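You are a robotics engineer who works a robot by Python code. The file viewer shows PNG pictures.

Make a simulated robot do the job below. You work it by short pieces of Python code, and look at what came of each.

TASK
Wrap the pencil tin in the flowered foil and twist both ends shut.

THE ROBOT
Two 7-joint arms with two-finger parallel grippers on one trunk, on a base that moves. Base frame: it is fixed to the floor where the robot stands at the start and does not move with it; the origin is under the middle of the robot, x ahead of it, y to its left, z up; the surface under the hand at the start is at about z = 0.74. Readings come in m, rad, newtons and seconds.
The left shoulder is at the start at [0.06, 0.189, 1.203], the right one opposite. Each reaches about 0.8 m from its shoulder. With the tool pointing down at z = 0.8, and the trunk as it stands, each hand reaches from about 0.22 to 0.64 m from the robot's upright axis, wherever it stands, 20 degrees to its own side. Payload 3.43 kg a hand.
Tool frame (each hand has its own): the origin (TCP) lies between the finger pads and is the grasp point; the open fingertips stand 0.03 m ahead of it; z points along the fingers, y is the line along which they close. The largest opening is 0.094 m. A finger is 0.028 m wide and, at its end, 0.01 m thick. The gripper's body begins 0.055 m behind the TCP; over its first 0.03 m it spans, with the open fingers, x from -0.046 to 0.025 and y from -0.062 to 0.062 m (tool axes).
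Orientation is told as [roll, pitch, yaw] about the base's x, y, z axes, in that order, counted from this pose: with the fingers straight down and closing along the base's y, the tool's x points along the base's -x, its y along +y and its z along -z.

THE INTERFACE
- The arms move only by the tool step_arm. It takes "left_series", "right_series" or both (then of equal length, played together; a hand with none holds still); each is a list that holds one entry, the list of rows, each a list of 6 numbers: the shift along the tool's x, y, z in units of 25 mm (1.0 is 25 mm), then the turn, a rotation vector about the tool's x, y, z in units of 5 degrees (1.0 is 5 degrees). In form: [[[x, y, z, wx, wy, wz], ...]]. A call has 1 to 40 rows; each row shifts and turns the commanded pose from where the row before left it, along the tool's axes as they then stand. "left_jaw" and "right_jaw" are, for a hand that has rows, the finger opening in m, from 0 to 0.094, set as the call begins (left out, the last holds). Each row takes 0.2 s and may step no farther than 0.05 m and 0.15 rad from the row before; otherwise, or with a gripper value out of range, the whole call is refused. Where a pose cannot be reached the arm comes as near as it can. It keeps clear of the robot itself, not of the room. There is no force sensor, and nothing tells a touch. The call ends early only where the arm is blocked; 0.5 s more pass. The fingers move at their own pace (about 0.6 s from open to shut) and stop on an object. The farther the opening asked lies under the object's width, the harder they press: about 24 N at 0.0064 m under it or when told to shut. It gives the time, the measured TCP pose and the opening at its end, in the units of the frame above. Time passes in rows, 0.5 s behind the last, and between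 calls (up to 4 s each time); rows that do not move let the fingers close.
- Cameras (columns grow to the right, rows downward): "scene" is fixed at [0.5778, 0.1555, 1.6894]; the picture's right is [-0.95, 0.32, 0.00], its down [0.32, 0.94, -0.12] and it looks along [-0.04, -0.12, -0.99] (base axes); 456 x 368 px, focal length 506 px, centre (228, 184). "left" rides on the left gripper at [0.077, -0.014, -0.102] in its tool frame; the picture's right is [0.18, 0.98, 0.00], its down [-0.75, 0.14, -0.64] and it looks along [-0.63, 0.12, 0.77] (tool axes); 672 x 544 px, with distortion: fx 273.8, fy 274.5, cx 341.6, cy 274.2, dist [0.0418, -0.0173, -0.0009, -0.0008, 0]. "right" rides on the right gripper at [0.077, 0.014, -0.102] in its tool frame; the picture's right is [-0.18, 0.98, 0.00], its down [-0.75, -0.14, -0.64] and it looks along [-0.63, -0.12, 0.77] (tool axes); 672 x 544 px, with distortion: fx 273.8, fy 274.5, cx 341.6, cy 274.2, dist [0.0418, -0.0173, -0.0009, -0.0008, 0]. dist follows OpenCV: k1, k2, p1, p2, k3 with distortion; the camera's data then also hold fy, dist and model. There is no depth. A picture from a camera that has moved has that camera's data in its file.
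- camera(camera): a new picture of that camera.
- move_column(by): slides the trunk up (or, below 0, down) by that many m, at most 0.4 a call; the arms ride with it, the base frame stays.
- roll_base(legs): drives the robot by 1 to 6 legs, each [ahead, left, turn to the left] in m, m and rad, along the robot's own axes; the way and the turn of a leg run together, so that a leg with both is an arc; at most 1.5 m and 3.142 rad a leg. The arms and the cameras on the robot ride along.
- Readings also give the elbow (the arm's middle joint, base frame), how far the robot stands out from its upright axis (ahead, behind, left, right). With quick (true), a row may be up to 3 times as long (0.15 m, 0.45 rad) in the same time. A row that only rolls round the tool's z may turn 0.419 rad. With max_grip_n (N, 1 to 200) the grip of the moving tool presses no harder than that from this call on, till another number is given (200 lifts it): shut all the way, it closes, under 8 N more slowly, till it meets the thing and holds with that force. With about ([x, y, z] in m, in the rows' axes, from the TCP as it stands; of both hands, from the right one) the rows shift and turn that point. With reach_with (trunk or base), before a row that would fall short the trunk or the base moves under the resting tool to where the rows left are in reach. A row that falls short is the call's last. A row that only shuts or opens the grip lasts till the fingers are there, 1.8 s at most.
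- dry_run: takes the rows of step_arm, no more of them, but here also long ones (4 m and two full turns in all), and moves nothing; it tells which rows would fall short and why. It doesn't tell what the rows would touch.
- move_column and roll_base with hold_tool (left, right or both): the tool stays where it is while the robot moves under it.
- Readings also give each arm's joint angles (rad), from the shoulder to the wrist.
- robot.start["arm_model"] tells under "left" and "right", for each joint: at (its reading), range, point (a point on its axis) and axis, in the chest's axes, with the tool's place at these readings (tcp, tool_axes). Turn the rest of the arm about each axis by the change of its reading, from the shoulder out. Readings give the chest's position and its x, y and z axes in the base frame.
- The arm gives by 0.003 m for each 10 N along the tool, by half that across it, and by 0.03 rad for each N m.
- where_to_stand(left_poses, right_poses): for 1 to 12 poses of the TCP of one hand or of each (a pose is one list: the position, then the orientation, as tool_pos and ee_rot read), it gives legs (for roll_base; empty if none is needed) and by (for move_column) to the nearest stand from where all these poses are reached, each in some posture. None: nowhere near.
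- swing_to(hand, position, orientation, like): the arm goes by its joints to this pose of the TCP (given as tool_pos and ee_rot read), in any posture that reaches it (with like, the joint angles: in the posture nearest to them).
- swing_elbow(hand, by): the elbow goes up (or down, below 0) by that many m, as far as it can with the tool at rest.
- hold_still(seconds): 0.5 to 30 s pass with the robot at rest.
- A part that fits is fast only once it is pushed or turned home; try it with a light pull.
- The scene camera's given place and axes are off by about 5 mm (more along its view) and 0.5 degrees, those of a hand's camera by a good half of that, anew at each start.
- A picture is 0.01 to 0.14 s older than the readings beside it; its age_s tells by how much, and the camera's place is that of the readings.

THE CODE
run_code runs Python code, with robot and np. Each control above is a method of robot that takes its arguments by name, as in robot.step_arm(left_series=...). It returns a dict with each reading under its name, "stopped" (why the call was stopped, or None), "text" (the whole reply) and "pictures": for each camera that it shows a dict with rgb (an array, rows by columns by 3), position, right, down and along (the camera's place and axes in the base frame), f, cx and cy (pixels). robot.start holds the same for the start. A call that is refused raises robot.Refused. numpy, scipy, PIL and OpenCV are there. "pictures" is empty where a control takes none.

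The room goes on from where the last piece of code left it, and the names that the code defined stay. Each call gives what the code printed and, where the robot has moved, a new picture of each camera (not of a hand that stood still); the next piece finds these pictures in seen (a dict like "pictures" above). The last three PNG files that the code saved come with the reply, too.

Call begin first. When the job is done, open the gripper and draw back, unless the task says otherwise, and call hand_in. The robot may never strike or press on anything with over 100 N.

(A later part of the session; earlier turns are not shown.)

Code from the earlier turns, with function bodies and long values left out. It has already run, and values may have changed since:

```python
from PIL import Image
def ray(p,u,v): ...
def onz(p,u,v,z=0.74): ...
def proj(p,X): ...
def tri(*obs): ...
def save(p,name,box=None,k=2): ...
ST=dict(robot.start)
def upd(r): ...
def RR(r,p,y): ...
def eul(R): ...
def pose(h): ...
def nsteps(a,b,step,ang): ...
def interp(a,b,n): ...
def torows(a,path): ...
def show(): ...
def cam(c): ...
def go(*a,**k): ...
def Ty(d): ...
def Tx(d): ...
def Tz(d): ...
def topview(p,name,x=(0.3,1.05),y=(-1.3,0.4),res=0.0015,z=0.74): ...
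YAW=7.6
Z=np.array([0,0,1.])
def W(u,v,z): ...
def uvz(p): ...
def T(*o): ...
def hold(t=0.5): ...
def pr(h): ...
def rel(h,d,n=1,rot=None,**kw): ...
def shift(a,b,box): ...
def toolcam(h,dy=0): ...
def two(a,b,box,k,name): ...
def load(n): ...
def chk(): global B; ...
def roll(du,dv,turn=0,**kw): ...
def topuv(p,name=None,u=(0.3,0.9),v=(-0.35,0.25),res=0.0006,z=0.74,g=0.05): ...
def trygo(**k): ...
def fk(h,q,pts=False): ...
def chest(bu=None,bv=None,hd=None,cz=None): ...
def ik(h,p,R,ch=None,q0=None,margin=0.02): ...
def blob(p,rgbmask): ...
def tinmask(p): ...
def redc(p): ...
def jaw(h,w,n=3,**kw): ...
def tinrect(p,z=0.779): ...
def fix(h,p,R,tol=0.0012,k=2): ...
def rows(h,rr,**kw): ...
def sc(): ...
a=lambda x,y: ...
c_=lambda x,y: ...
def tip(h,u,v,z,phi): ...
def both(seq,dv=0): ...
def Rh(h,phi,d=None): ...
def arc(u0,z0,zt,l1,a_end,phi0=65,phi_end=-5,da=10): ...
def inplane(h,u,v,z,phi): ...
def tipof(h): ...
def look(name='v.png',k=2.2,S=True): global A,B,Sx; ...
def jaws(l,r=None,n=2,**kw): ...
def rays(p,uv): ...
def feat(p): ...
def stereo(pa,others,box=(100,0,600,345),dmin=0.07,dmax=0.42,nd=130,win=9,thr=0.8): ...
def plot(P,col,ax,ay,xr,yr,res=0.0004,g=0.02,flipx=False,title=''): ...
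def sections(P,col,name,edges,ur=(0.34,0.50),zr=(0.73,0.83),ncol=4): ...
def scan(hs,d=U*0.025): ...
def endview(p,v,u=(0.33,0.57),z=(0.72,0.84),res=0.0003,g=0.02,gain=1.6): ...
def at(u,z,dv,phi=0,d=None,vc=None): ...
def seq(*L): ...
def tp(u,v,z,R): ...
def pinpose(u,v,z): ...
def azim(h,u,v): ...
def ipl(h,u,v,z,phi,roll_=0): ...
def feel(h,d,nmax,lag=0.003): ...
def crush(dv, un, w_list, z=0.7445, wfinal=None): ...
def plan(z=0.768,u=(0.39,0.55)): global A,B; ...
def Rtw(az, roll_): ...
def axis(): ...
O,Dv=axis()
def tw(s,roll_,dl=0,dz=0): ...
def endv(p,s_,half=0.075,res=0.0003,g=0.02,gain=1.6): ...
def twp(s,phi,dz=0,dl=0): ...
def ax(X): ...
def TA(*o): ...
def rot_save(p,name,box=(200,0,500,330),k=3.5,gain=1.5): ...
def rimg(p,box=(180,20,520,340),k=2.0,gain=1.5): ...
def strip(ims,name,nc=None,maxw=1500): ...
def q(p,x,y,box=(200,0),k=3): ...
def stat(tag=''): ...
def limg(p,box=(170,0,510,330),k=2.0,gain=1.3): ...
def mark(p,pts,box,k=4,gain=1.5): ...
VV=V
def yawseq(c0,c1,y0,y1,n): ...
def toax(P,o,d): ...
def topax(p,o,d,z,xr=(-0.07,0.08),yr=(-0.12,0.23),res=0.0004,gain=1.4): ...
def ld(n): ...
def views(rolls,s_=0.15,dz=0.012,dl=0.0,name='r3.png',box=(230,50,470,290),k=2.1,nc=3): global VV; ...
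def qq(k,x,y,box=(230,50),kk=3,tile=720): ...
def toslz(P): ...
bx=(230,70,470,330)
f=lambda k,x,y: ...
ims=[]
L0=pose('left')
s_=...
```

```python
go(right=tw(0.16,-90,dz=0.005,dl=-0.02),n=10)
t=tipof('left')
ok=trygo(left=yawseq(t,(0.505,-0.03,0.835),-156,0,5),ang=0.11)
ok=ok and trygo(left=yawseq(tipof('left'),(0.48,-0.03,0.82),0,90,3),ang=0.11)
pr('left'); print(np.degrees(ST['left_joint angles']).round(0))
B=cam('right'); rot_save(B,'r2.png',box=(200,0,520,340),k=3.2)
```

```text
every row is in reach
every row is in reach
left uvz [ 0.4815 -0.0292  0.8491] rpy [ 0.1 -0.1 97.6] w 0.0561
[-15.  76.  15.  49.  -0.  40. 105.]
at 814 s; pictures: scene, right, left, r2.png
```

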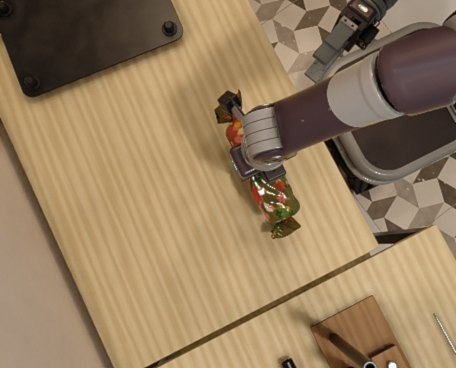

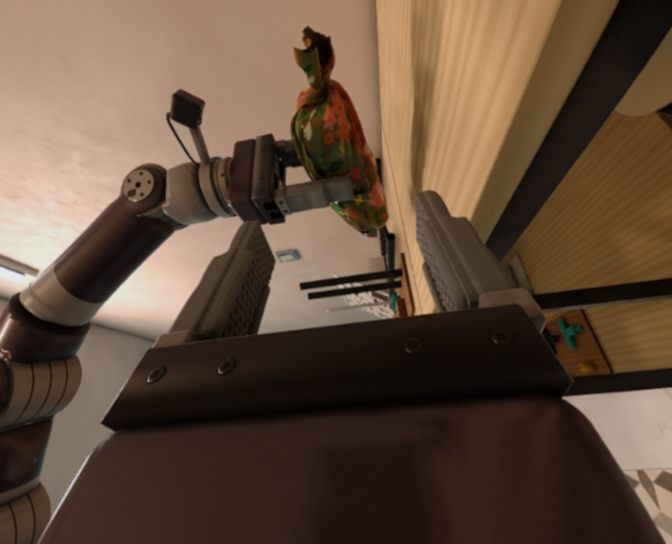

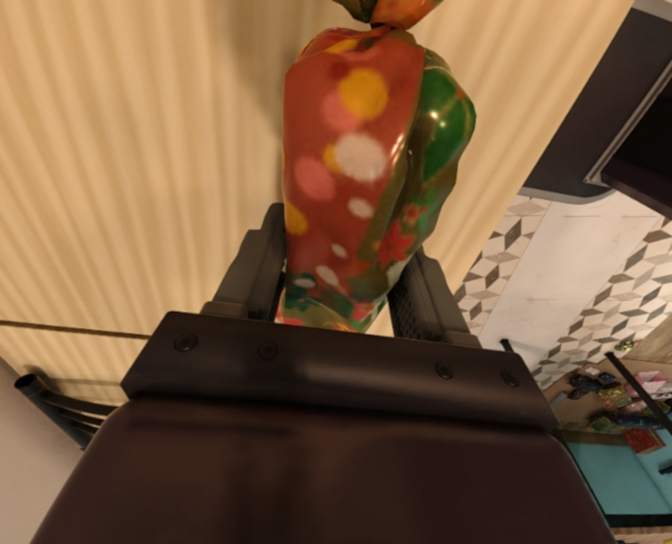

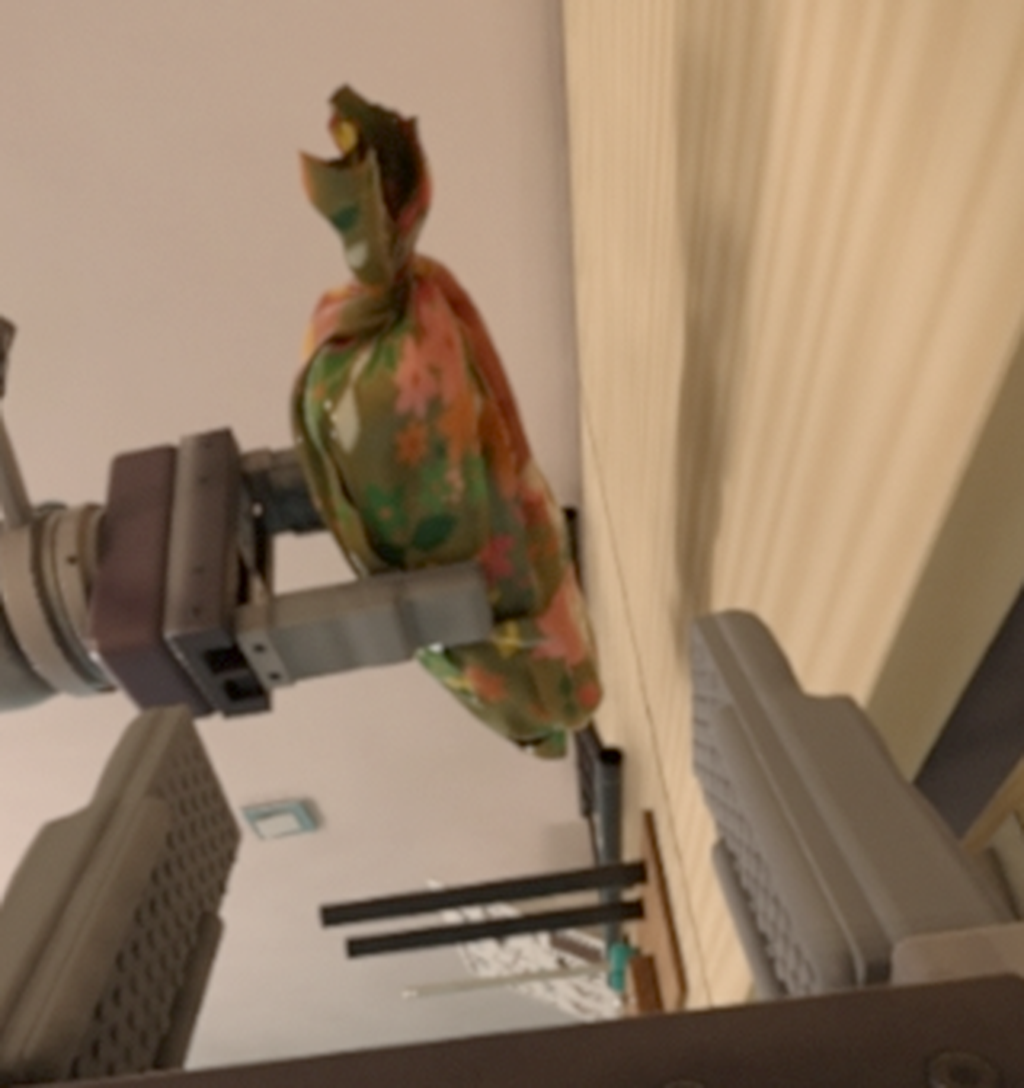

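```python
Rn=RR(0,0,YAW+90)
ims=[]
for z_ in (0.785,0.768,0.758,0.752):
    go(left=tp(0.48,-0.03,z_,Rn),step=0.008); print(tipof('left')); ims.append(rimg(cam('right'),box=(270,20,470,260),k=1.9))
strip(ims,'r3.png')
```

```text
[ 0.4786 -0.0304  0.7856]
[ 0.4811 -0.032   0.769 ]
[ 0.4793 -0.0291  0.7602]
[ 0.4795 -0.031   0.7534]
at 818 s; pictures: scene, left, r3.png
```

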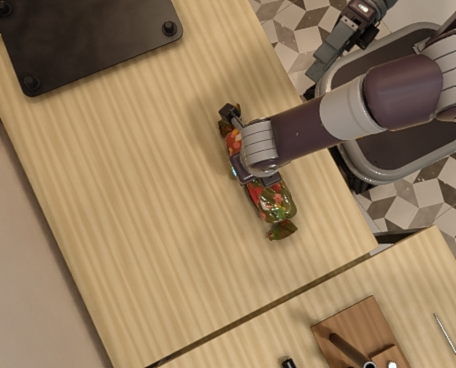

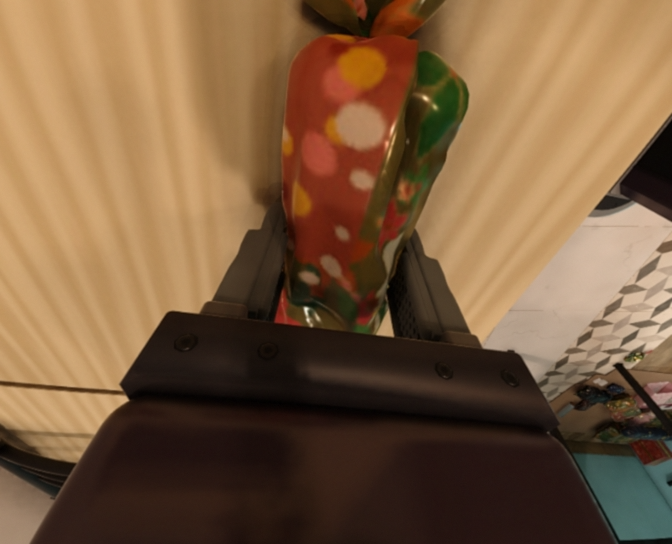

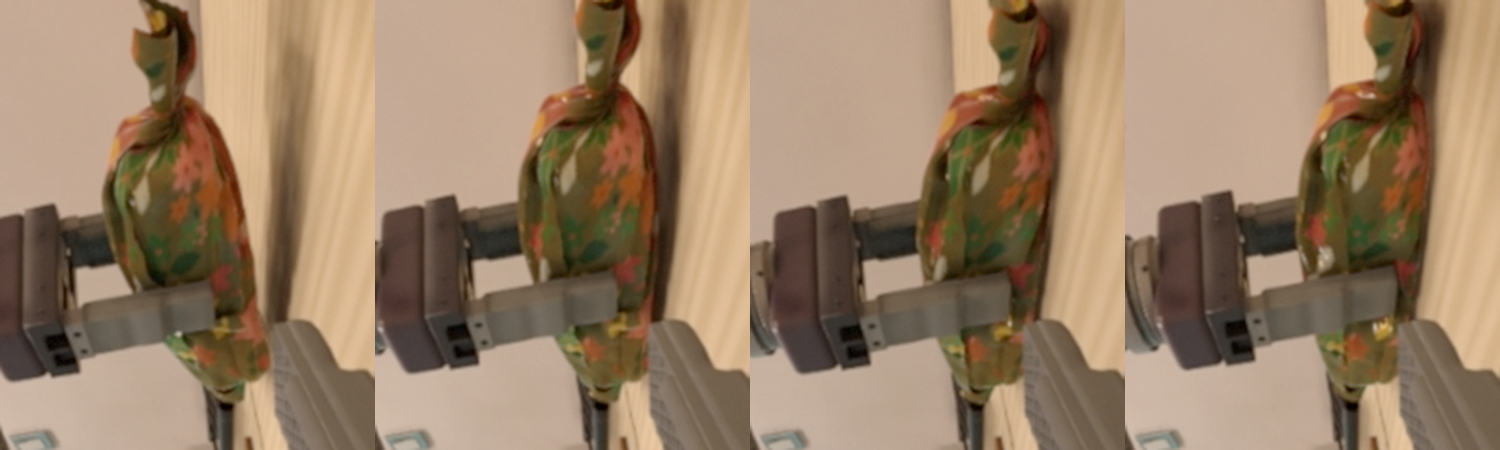

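```python
jaw('left',0.085,3)
go(left=tp(0.48,-0.03,0.84,Rn),step=0.015)
trygo(left=yawseq(tipof('left'),(0.50,-0.02,0.86),90,0,3),ang=0.12)
A=cam('left'); rot_save(A,'l.png',box=(80,0,600,330),k=2.7,gain=1.3)
B=cam('right'); rot_save(B,'r2.png',box=(290,0,490,260),k=4)
```

```text
every row is in reach
  off left [-0.0008  0.0034 -0.0002] 0.2
at 825 s; pictures: scene, left, l.png, r2.png
```

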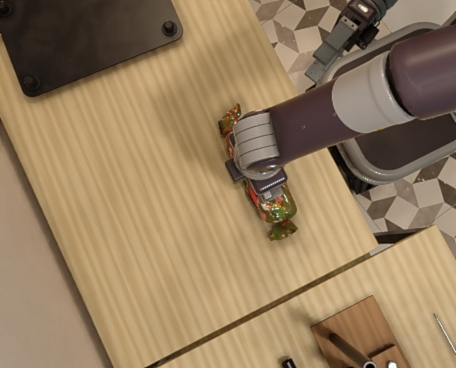

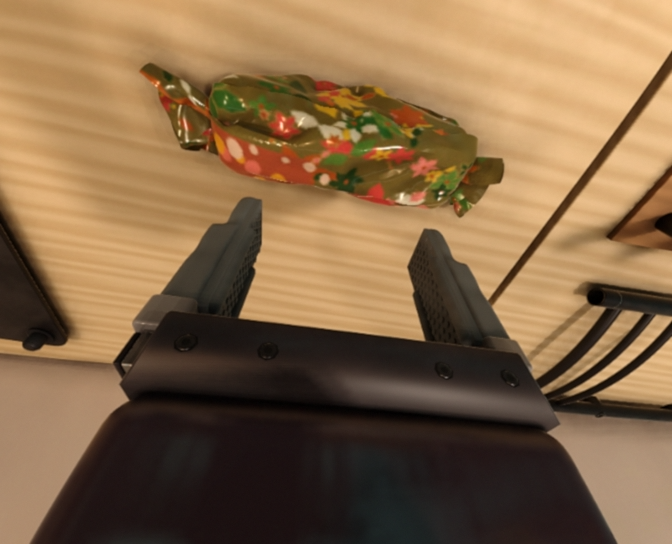

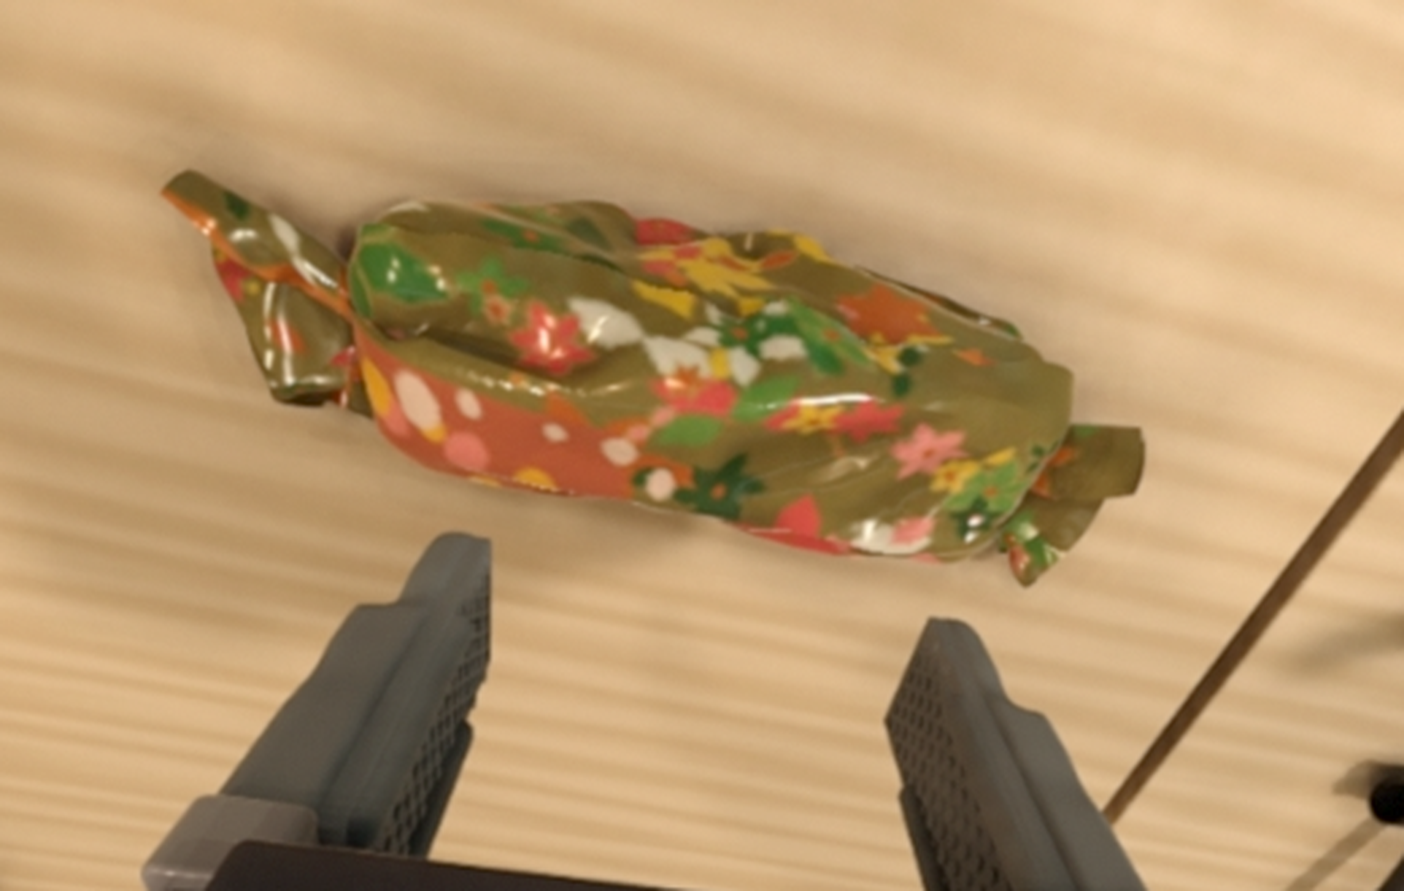

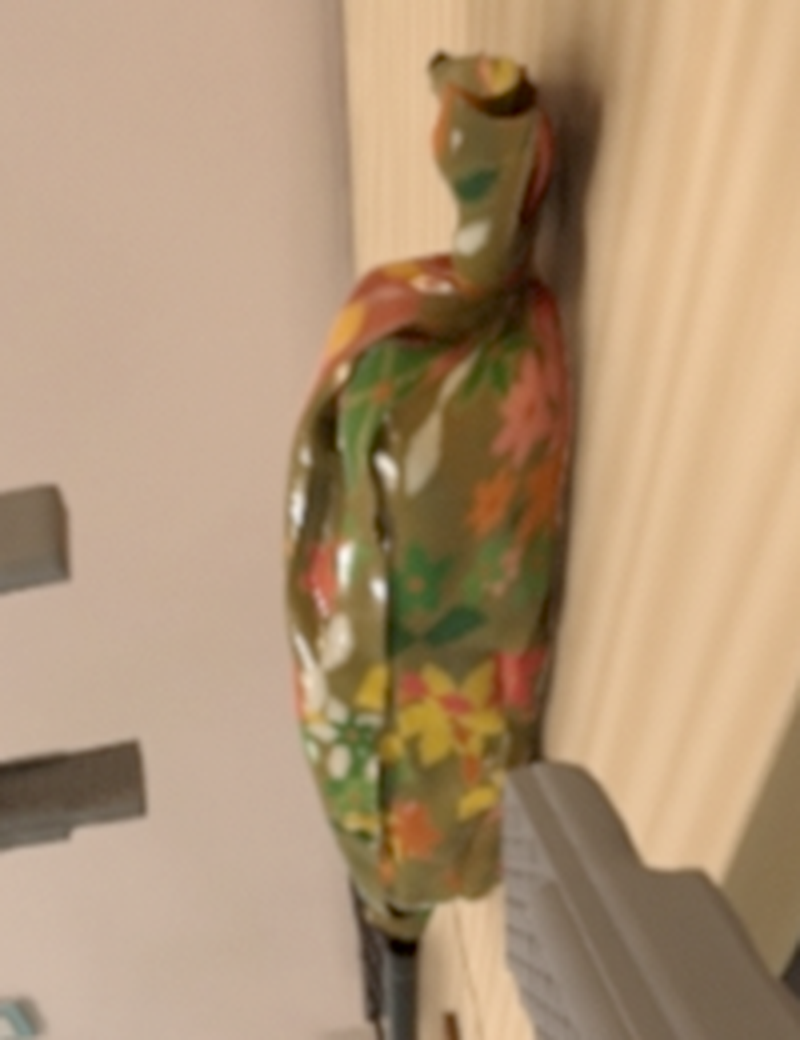

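```python
R0=RR(0,0,YAW)
trygo(left=tp(0.515,-0.03,0.85,R0),step=0.015); A1=cam('left')
trygo(left=tp(0.515,0.0,0.85,R0),step=0.015); A2=cam('left')
trygo(left=tp(0.54,-0.015,0.85,R0),step=0.015); A3=cam('left')
P1,c1_=stereo(A2,[A1,A3],box=(100,0,560,260),dmin=0.10,dmax=0.28,nd=140,win=7,thr=0.75)
sections(P1,c1_,'sec.png',np.arange(0.11,-0.171,-0.0233),ur=(0.42,0.54),zr=(0.735,0.82),ncol=4)
topuv(A3,'t.png',u=(0.40,0.56),v=(-0.2,0.14),res=0.0003,z=0.775,g=0.02);
```

```text
every row is in reach
  off left [-0.0027 -0.0027 -0.0017] 0.3
every row is in reach
  off left [0.0054 0.0003 0.0008] 0.2
left hand would fall short: row 2 (row 2: joint 6 at its end (1 is at the shoulder); short by 0.004 m and 0.0 rad; no clear posture reaches the last pose from here; it does with the base 0.1 m ahead and 0.0 to the left; it does with the tool turned by [0.0, -0.262, 0.0] rad about the base axes; with reach_with the robot looks for a place from which the rows are in reach)
at 827 s; pictures: scene, left, sec.png, t.png
```

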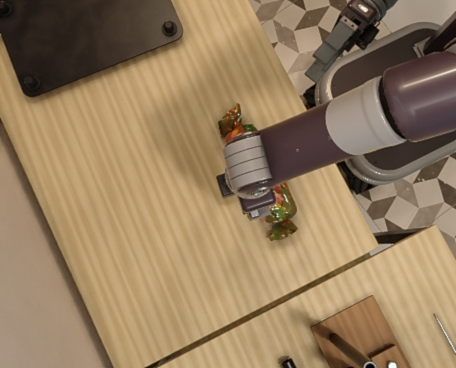

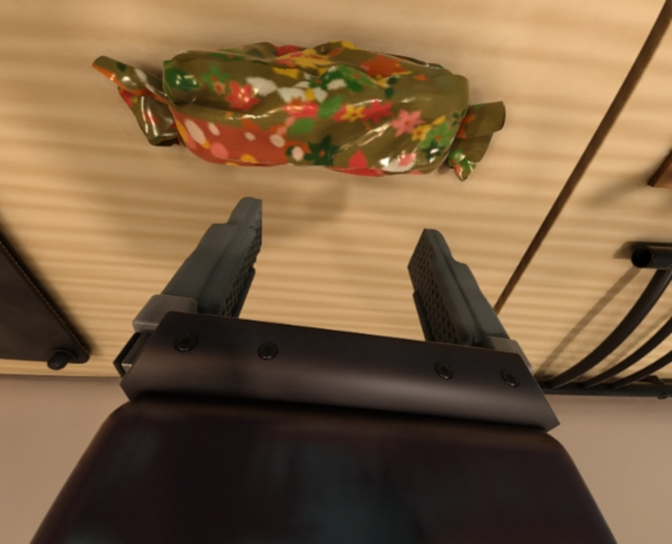

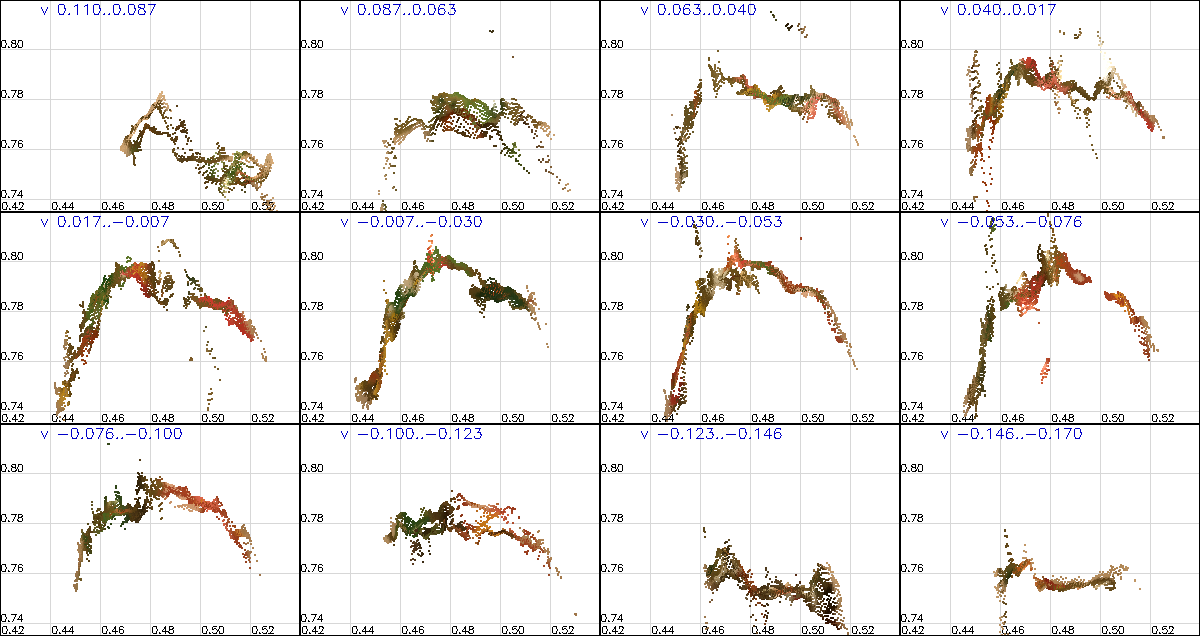

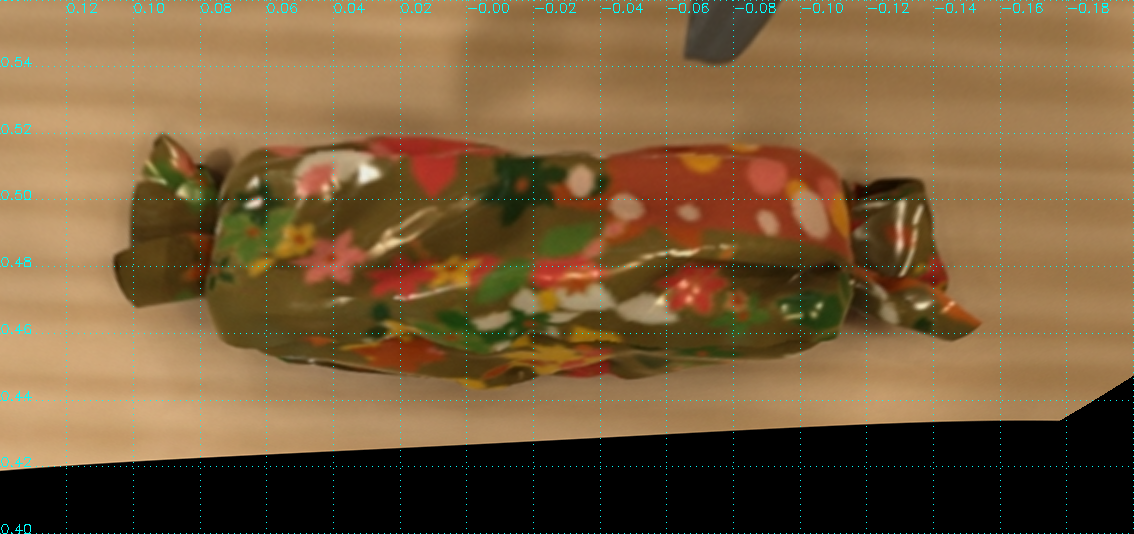

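```python
Rv=RR(0,0,YAW+90)@Ty(20)
trygo(left=tp(0.485,-0.03,0.86,RR(0,0,YAW+45)),ang=0.12)
ok=trygo(left=tp(0.485,-0.125,0.825,Rv),ang=0.1,step=0.015)
E1=cam('left')
trygo(left=tp(0.46,-0.125,0.825,Rv),step=0.015); E2=cam('left')
strip([rimg(E1,box=(220,40,460,280),k=3,gain=1.4),rimg(E2,box=(220,40,460,280),k=3,gain=1.4)],'l3.png')
P1,c1_=stereo(E2,[E1],box=(220,40,460,280),dmin=0.10,dmax=0.26,nd=140,win=7,thr=0.75)
sections(P1,c1_,'sec.png',np.arange(-0.10,-0.171,-0.0085),ur=(0.43,0.53),zr=(0.735,0.80),ncol=4)
```

```text
every row is in reach
  off left [-0.003   0.0041  0.0011] 0.4
every row is in reach
  off left [-0.0133 -0.0036 -0.0008] 2.6
every row is in reach
  off left [-0.001   0.0041 -0.0012] 0.6
at 832 s; pictures: scene, left, l3.png, sec.png
```

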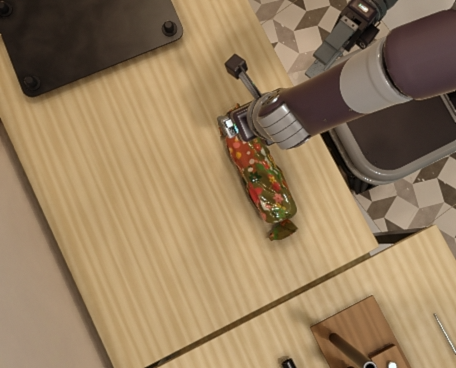

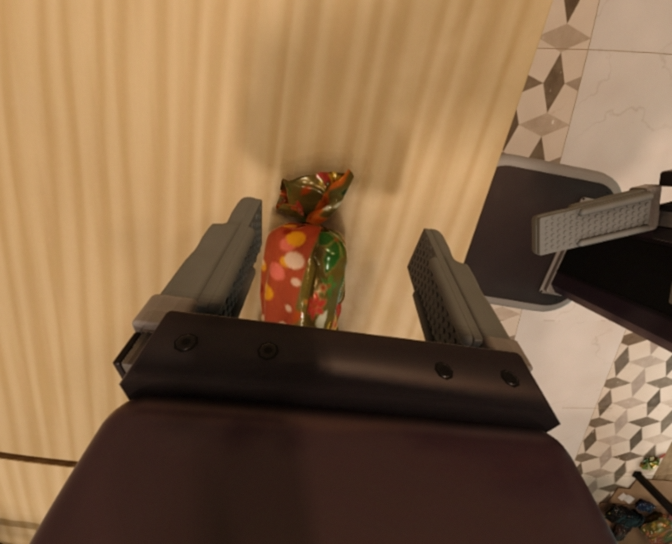

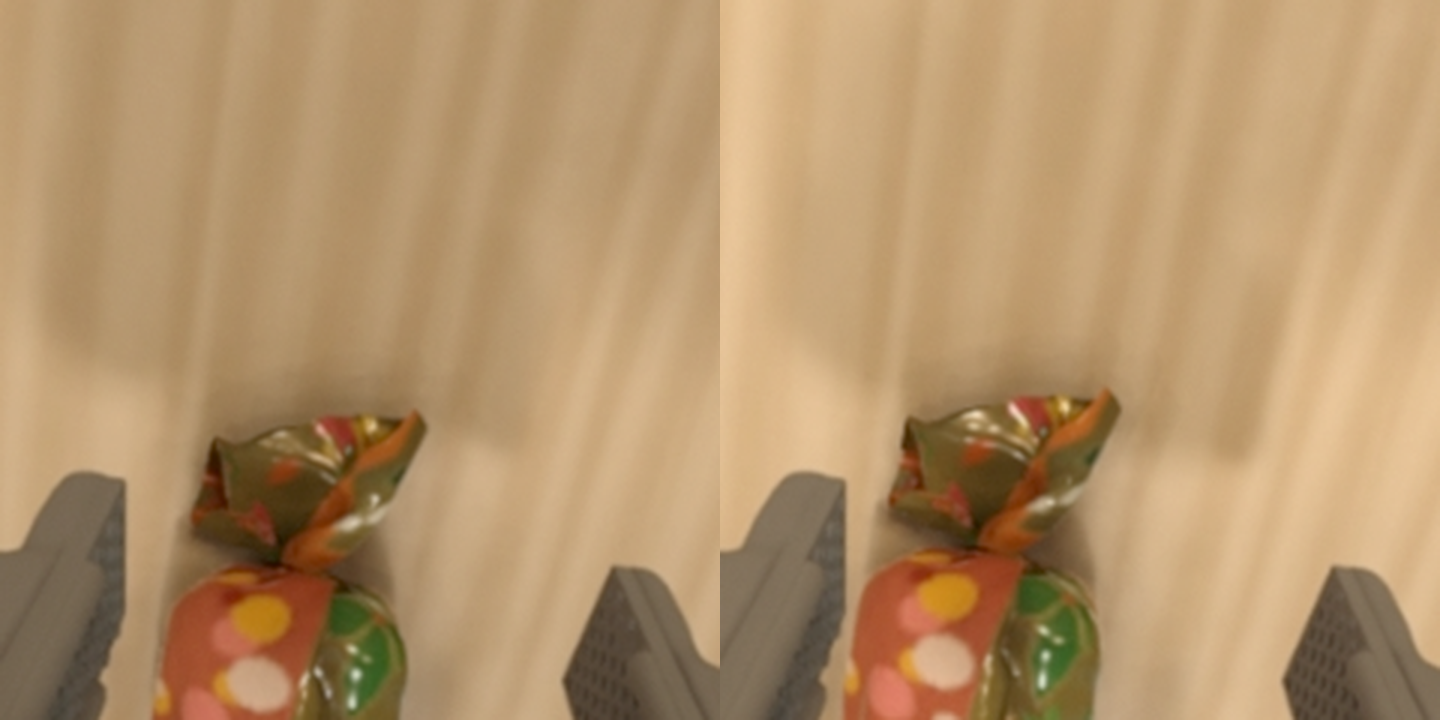

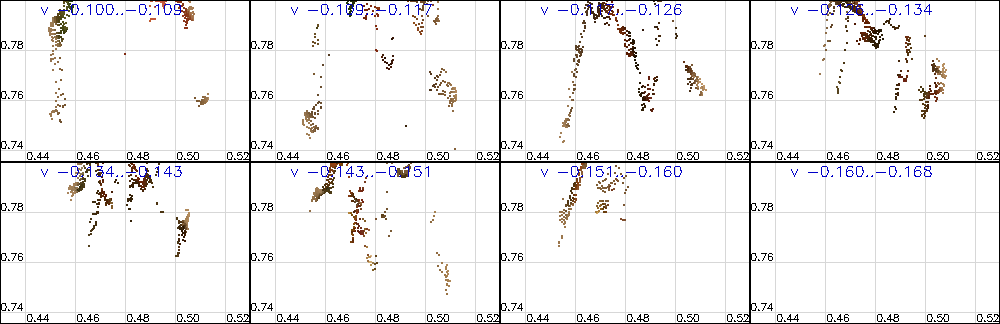

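```python
Rn=RR(0,0,YAW+90)
trygo(left=tp(0.483,-0.028,0.835,Rn),step=0.015); jaw('left',0.094,1); fix('left',*tp(0.483,-0.028,0.835,Rn))
go(left=tp(0.483,-0.028,0.79,Rn),step=0.012); ims=[limg(cam('left'))]
go(left=tp(0.483,-0.028,0.7495,Rn),step=0.01); print(tipof('left')); ims.append(limg(cam('left')))
jaw('left',0.07,2); print(jaw('left',0.04,4)); ims.append(limg(cam('left')))
ZT0=tipof('left')[2]
strip(ims,'l3.png')
```

```text
every row is in reach
  off left [ 0.0119 -0.0049  0.003 ] 2.9
[ 0.4823 -0.0276  0.7495]
0.0589
at 840 s; pictures: scene, left, l3.png
```

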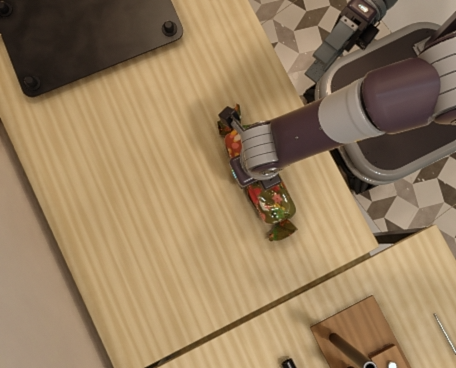

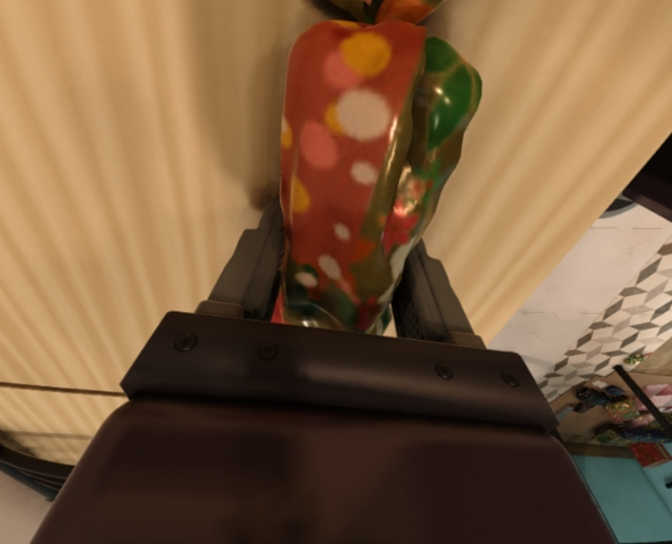

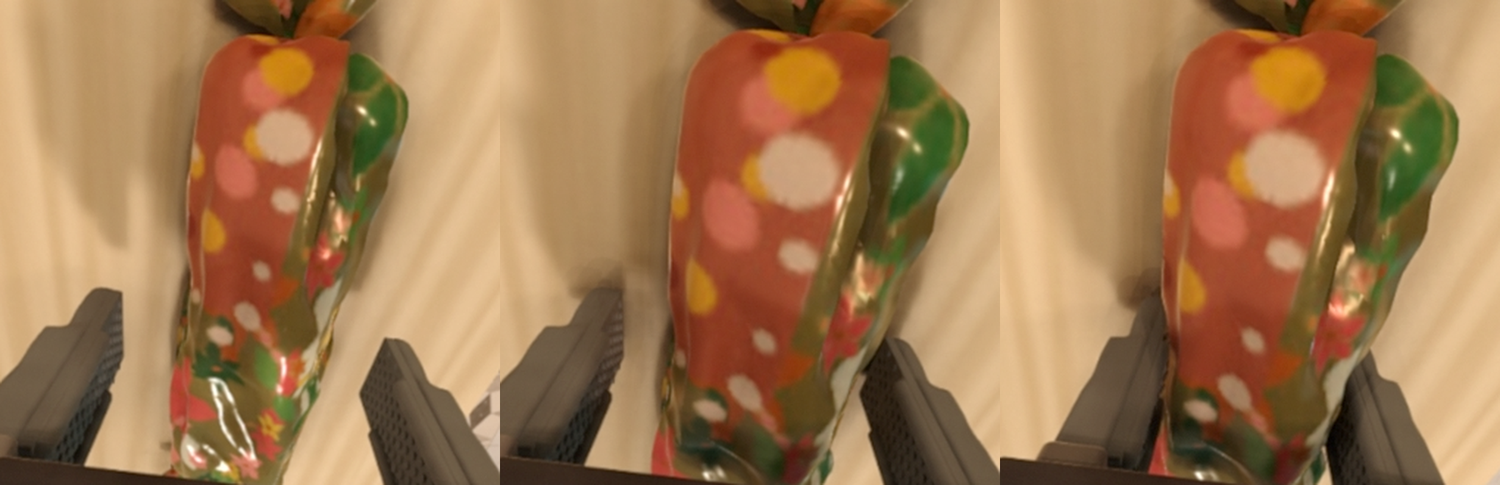

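```python
t0=tipof('left')
trygo(left=tp(t0[0],t0[1],0.82,Rn),step=0.012)
cH=np.array([0.498,-0.037,0.82])
trygo(left=yawseq(tipof('left'),cH,90,24,3),ang=0.11)
fix('left',*tp(*cH,RR(0,0,YAW+24))); pr('left')
p,R=pose('left'); H=p+0.03*R[:,2]+Z*(0.7636-ZT0)
O=H-Dv*0.04; print('O',uvz(O))
go(right=tw(0.135,-90,dz=0.0),step=0.015)
views((-140,-60,40,130),s_=0.135,dz=0.0,k=3.2,nc=2,box=(230,40,450,260))
strip([Image.fromarray(endv(VV[k],0.08,half=0.06,res=0.00033)) for k in VV],'e.png',nc=4)
```

```text
every row is in reach
every row is in reach
left uvz [ 0.4977 -0.0366  0.8503] rpy [-0.3  0.5 31.6] w 0.0588
O [ 0.461  -0.0532  0.8344]
  off right [ 0.0001 -0.0032  0.0022] 1.2
  off right [0.0002 0.0032 0.0007] 0.4
  off right [-0.0006 -0.0029 -0.0032] 0.2
at 857 s; pictures: scene, right, left, r3.png, e.png
```

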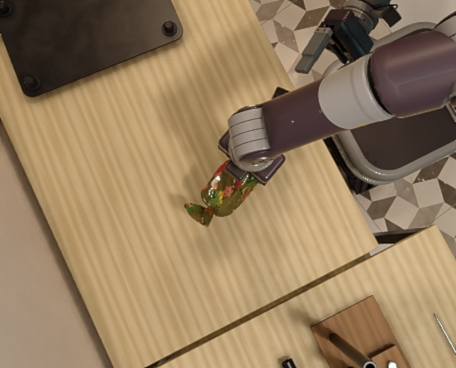

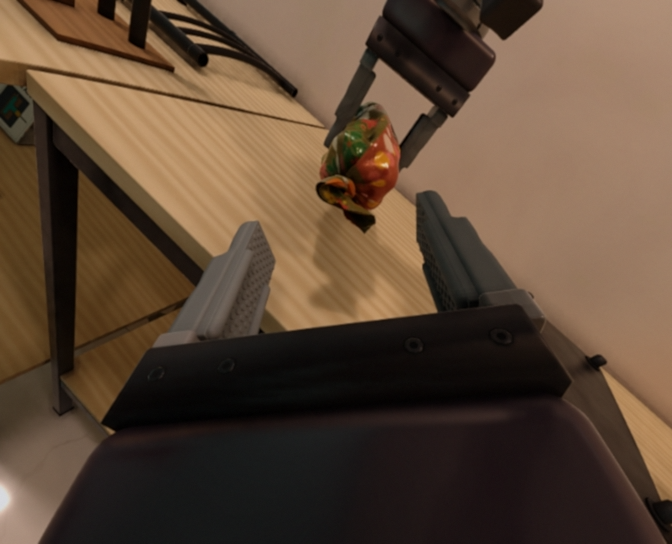

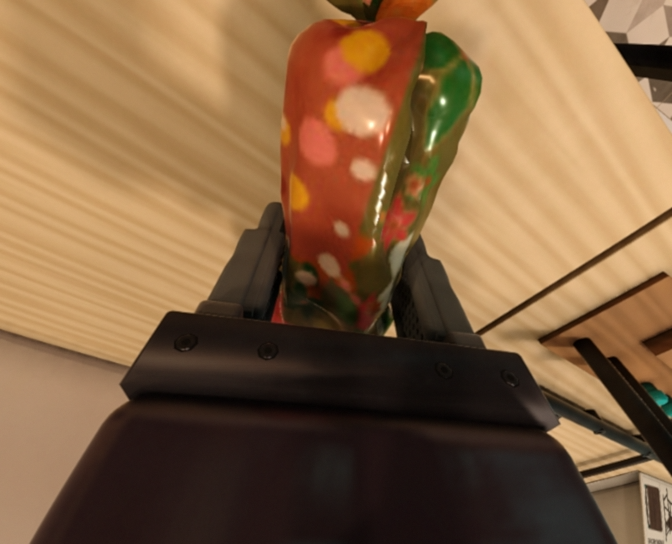

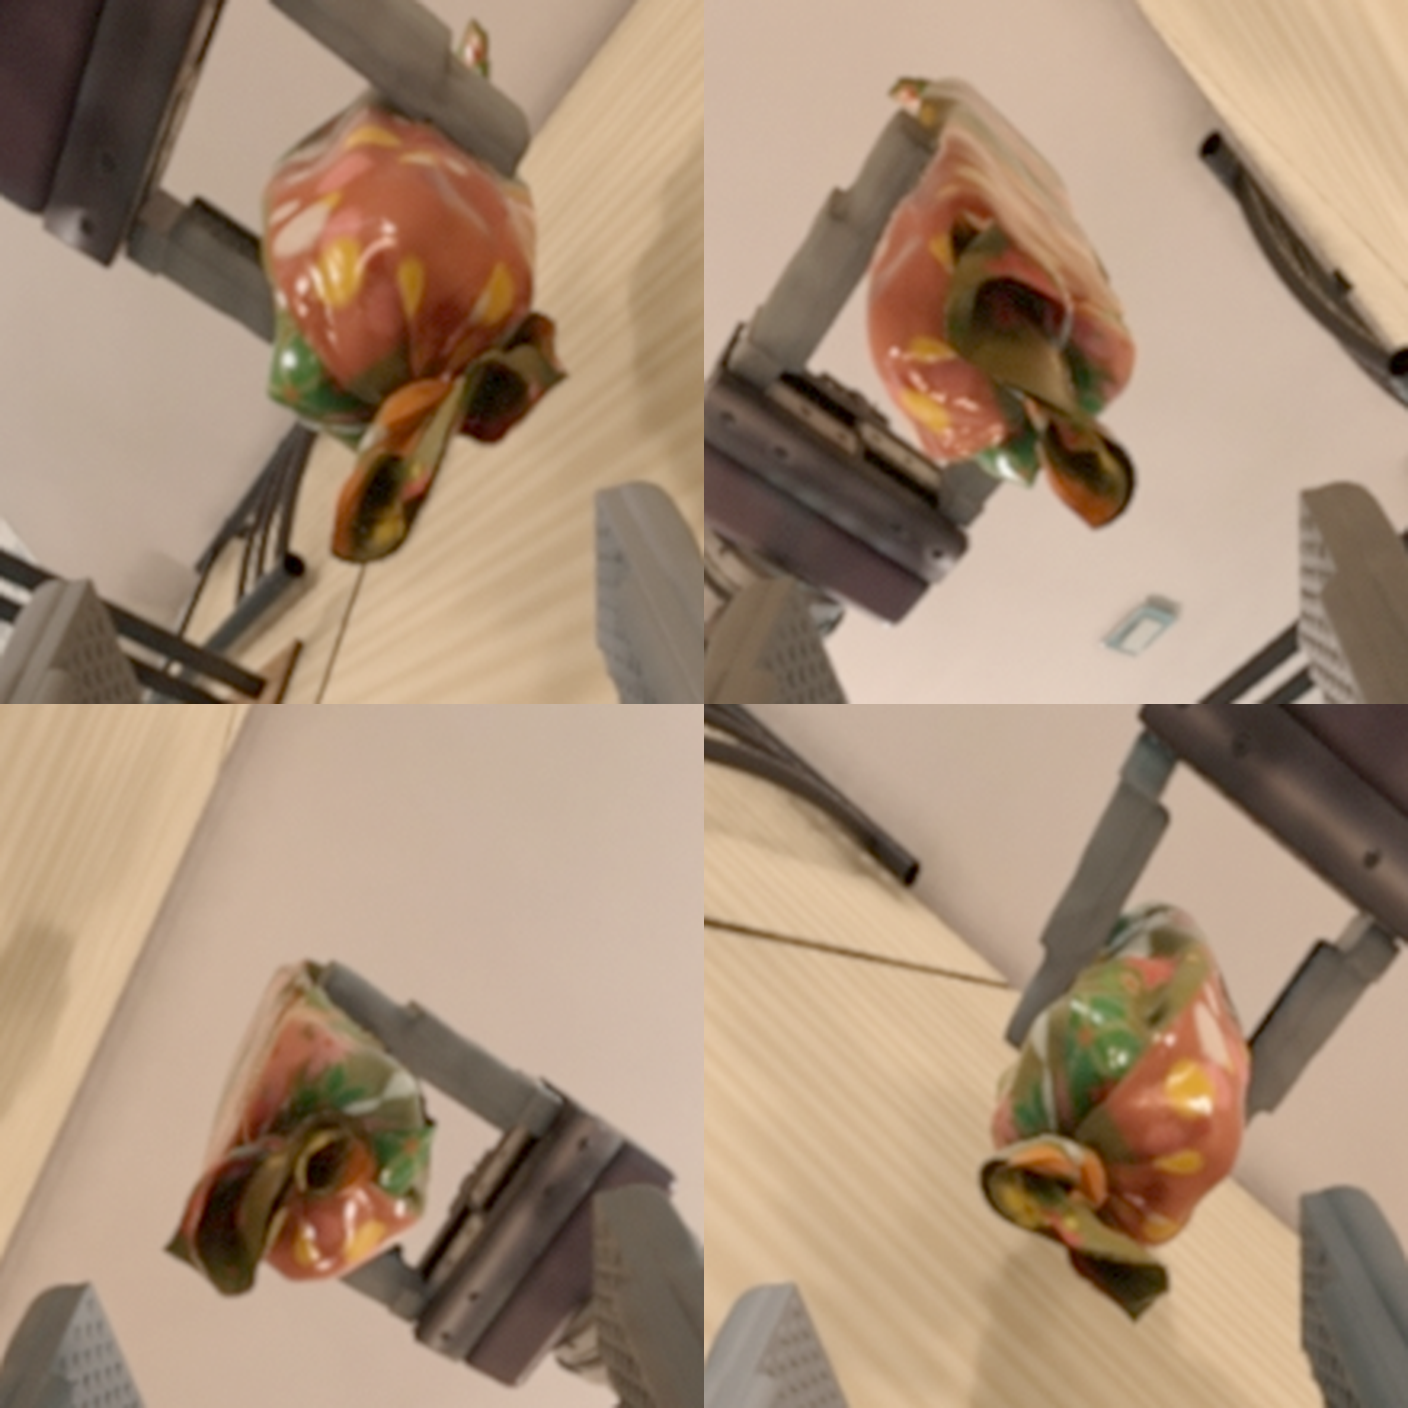

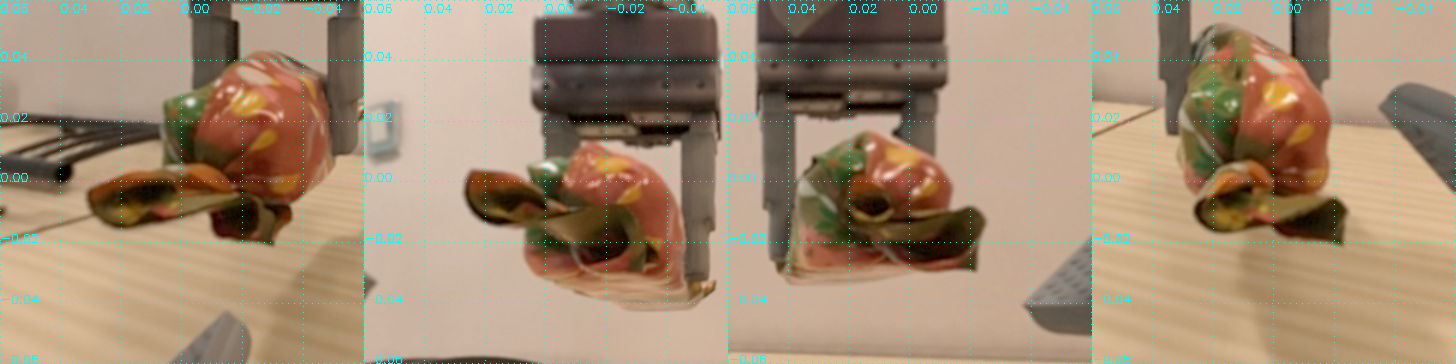

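```python
g=lambda k,x,y: (VV[k],230+(x%704)/3.2,40+(y%704)/3.2)
print('right corner',TA(g(-140,565,377),g(40,165,1247),g(130,1137,1320)))
print('orange tip',TA(g(-140,335,550),g(-60,1095,527)))
print('pink rim',TA(g(-140,413,490),g(130,1072,1238)))
print('neck?',TA(g(-140,420,375),g(130,1075,1135)))
strip([Image.fromarray(endv(VV[k],0.048,half=0.06,res=0.00033)) for k in VV],'e.png',nc=4)
```

```text
right corner (array([ 0.0659, -0.0263, -0.0268]), [0.0011, 0.0012, 0.0007])
orange tip (array([ 0.0926,  0.0202, -0.0004]), [0.0015, 0.0015])
pink rim (array([ 0.0898,  0.0022, -0.0075]), [0.0003, 0.0003])
neck? (array([ 0.0185,  0.0087, -0.0106]), [0.0003, 0.0003])
at 857 s; pictures: e.png
```

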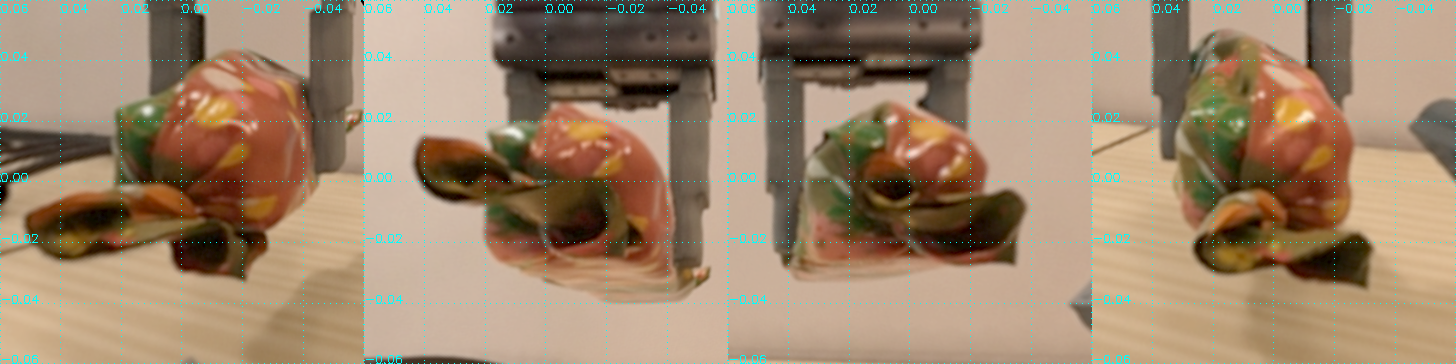

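```python
go(right=tw(0.12,106,dz=-0.01,dl=0.0),n=4); jaw('right',0.05,1)
ims=[]
go(right=tw(0.061,106,dz=-0.01,dl=0.0),step=0.011); ims.append(rimg(cam('right'),bx))
L0=pose('left')
jaw('right',0.02,2); jaw('right',0.0,3); stat(); ims.append(rimg(cam('right'),bx))
s_=0.061
for ro,dz,dl in ((65,-0.008,0.001),(25,-0.007,0.002),(-15,-0.006,0.002),(-55,-0.005,0.002),(-95,-0.005,0.002),(-135,-0.004,0.002)):
    go(right=tw(s_,ro,dz=dz,dl=dl),n=5); stat('s %.4f'%s_); ims.append(rimg(cam('right'),bx))
    d=(ax(pose('left')[0])-ax(L0[0]))[0]
    s_-=0.0005+(0.0015 if d>0.0006 else 0)
strip(ims,'r3.png',nc=4)
```

```text
off right [-0.0021  0.001   0.0024] 0.7
 tip [ 0.0603  0.0025 -0.0107] j7 112.4 wR 0.0022 | left d [-0.0001 -0.0001  0.    ] [0. 0. 0.] wL 0.0588 t 875.7
s 0.0610 tip [ 0.0607  0.0059 -0.0106] j7 71.3 wR 0.0021 | left d [0.     0.     0.0001] [0. 0. 0.] wL 0.0588 t 877.3
s 0.0605 tip [ 0.062   0.0043 -0.0052] j7 31.6 wR 0.0019 | left d [ 0.002 -0.001  0.   ] [ 0.34  0.21 -0.  ] wL 0.0588 t 878.9
s 0.0585 tip [ 0.0578  0.0069 -0.0064] j7 -8.2 wR 0.0019 | left d [ 0.002  -0.0009 -0.0001] [ 0.37  0.16 -0.  ] wL 0.0588 t 880.4
s 0.0565 tip [ 0.0557  0.0056 -0.0043] j7 -47.9 wR 0.0019 | left d [ 0.0019 -0.0011  0.0001] [ 0.24  0.15 -0.  ] wL 0.0588 t 882.0
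s 0.0545 tip [ 0.0548  0.0069 -0.0054] j7 -88.1 wR 0.0018 | left d [ 0.002  -0.0009  0.0001] [ 0.23  0.28 -0.  ] wL 0.0588 t 883.6
s 0.0525 tip [ 0.0532  0.0052 -0.0051] j7 -128.0 wR 0.0018 | left d [ 0.0015 -0.0008  0.0003] [ 0.17  0.17 -0.  ] wL 0.0588 t 885.2
at 885 s; pictures: scene, right, r3.png
```

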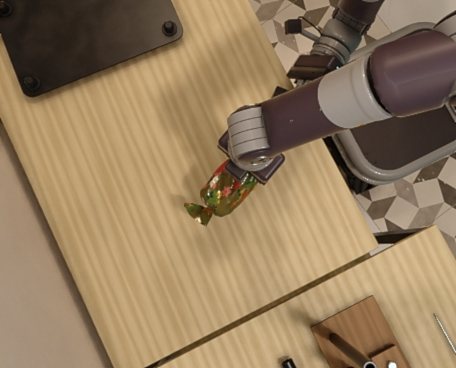

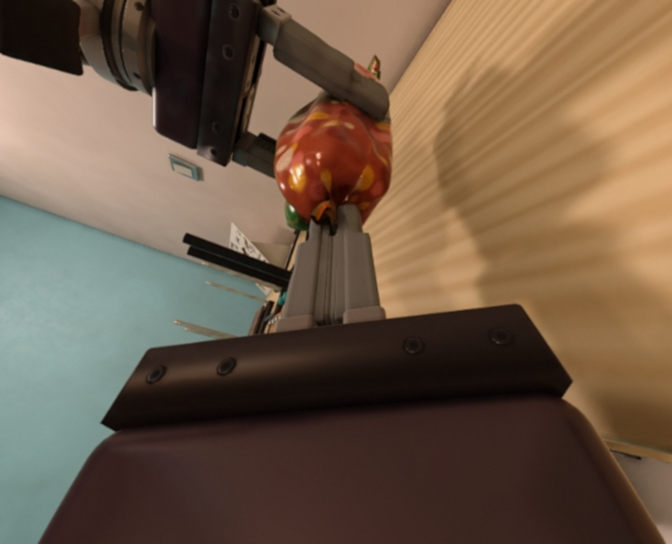

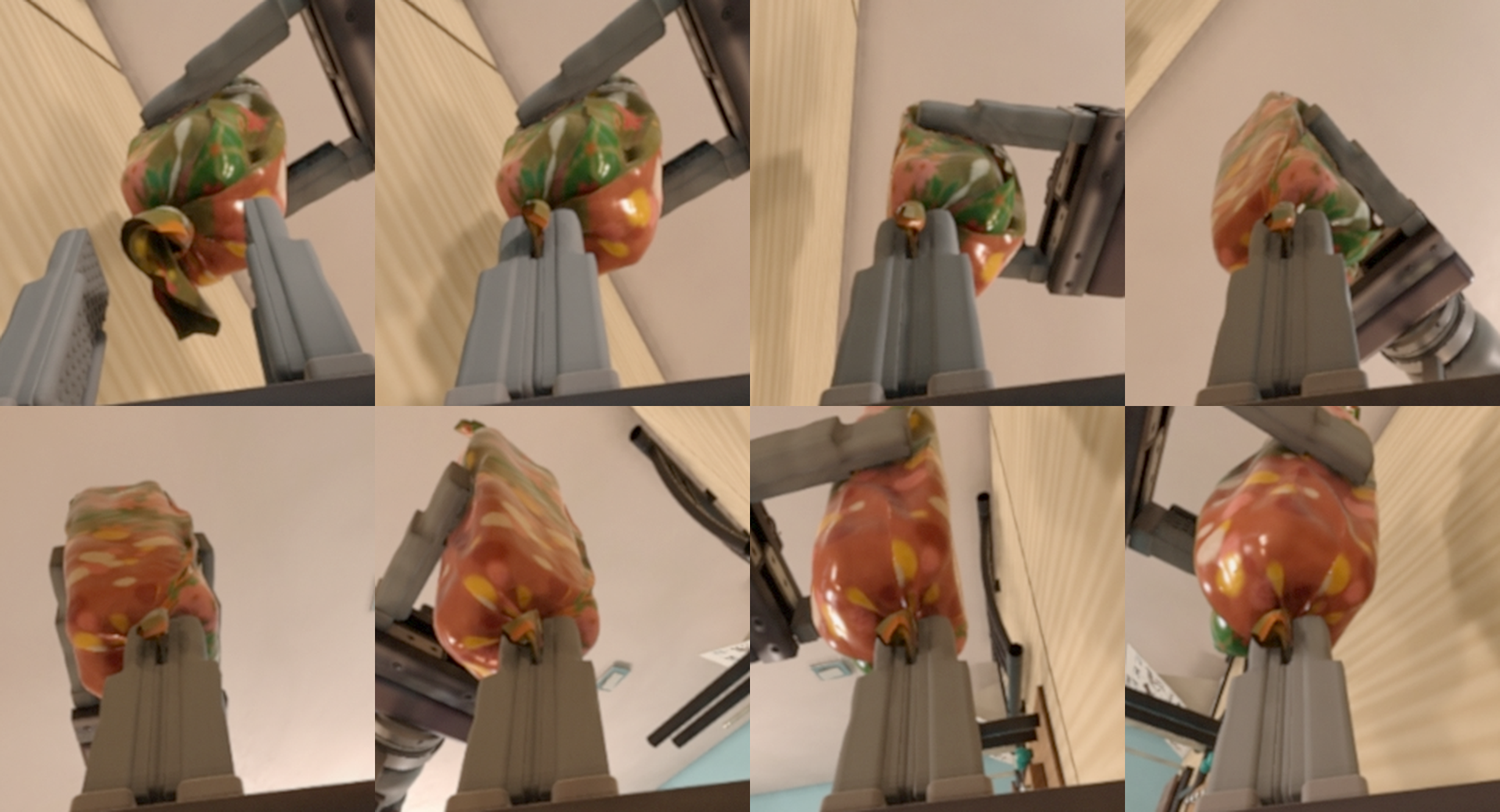

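```python
jaw('right',0.015,3); stat()
go(right=tw(0.125,-135,dz=-0.004,dl=0.002),step=0.012); jaw('right',0.08,1); stat()
print(np.degrees(ST['right_joint angles']).round(0))
views((-150,-60,40,130),s_=0.125,dz=0.0,k=3.2,nc=2,box=(230,40,450,260))
strip([Image.fromarray(endv(VV[k],0.075,half=0.06,res=0.00033)) for k in VV],'e.png',nc=4)
```

```text
tip [ 0.0534  0.0053 -0.0048] j7 -127.7 wR 0.015 | left d [ 0.0016 -0.0008 -0.0003] [ 0.41 -0.02  0.06] wL 0.0588 t 886.2
 tip [ 0.1248  0.0057 -0.0045] j7 -130.3 wR 0.0795 | left d [ 0.0016 -0.0008 -0.0003] [ 0.41 -0.02  0.06] wL 0.0588 t 888.8
[ -18.   81.   75.   36.  -14. -102. -130.]
at 899 s; pictures: scene, right, r3.png, e.png
```

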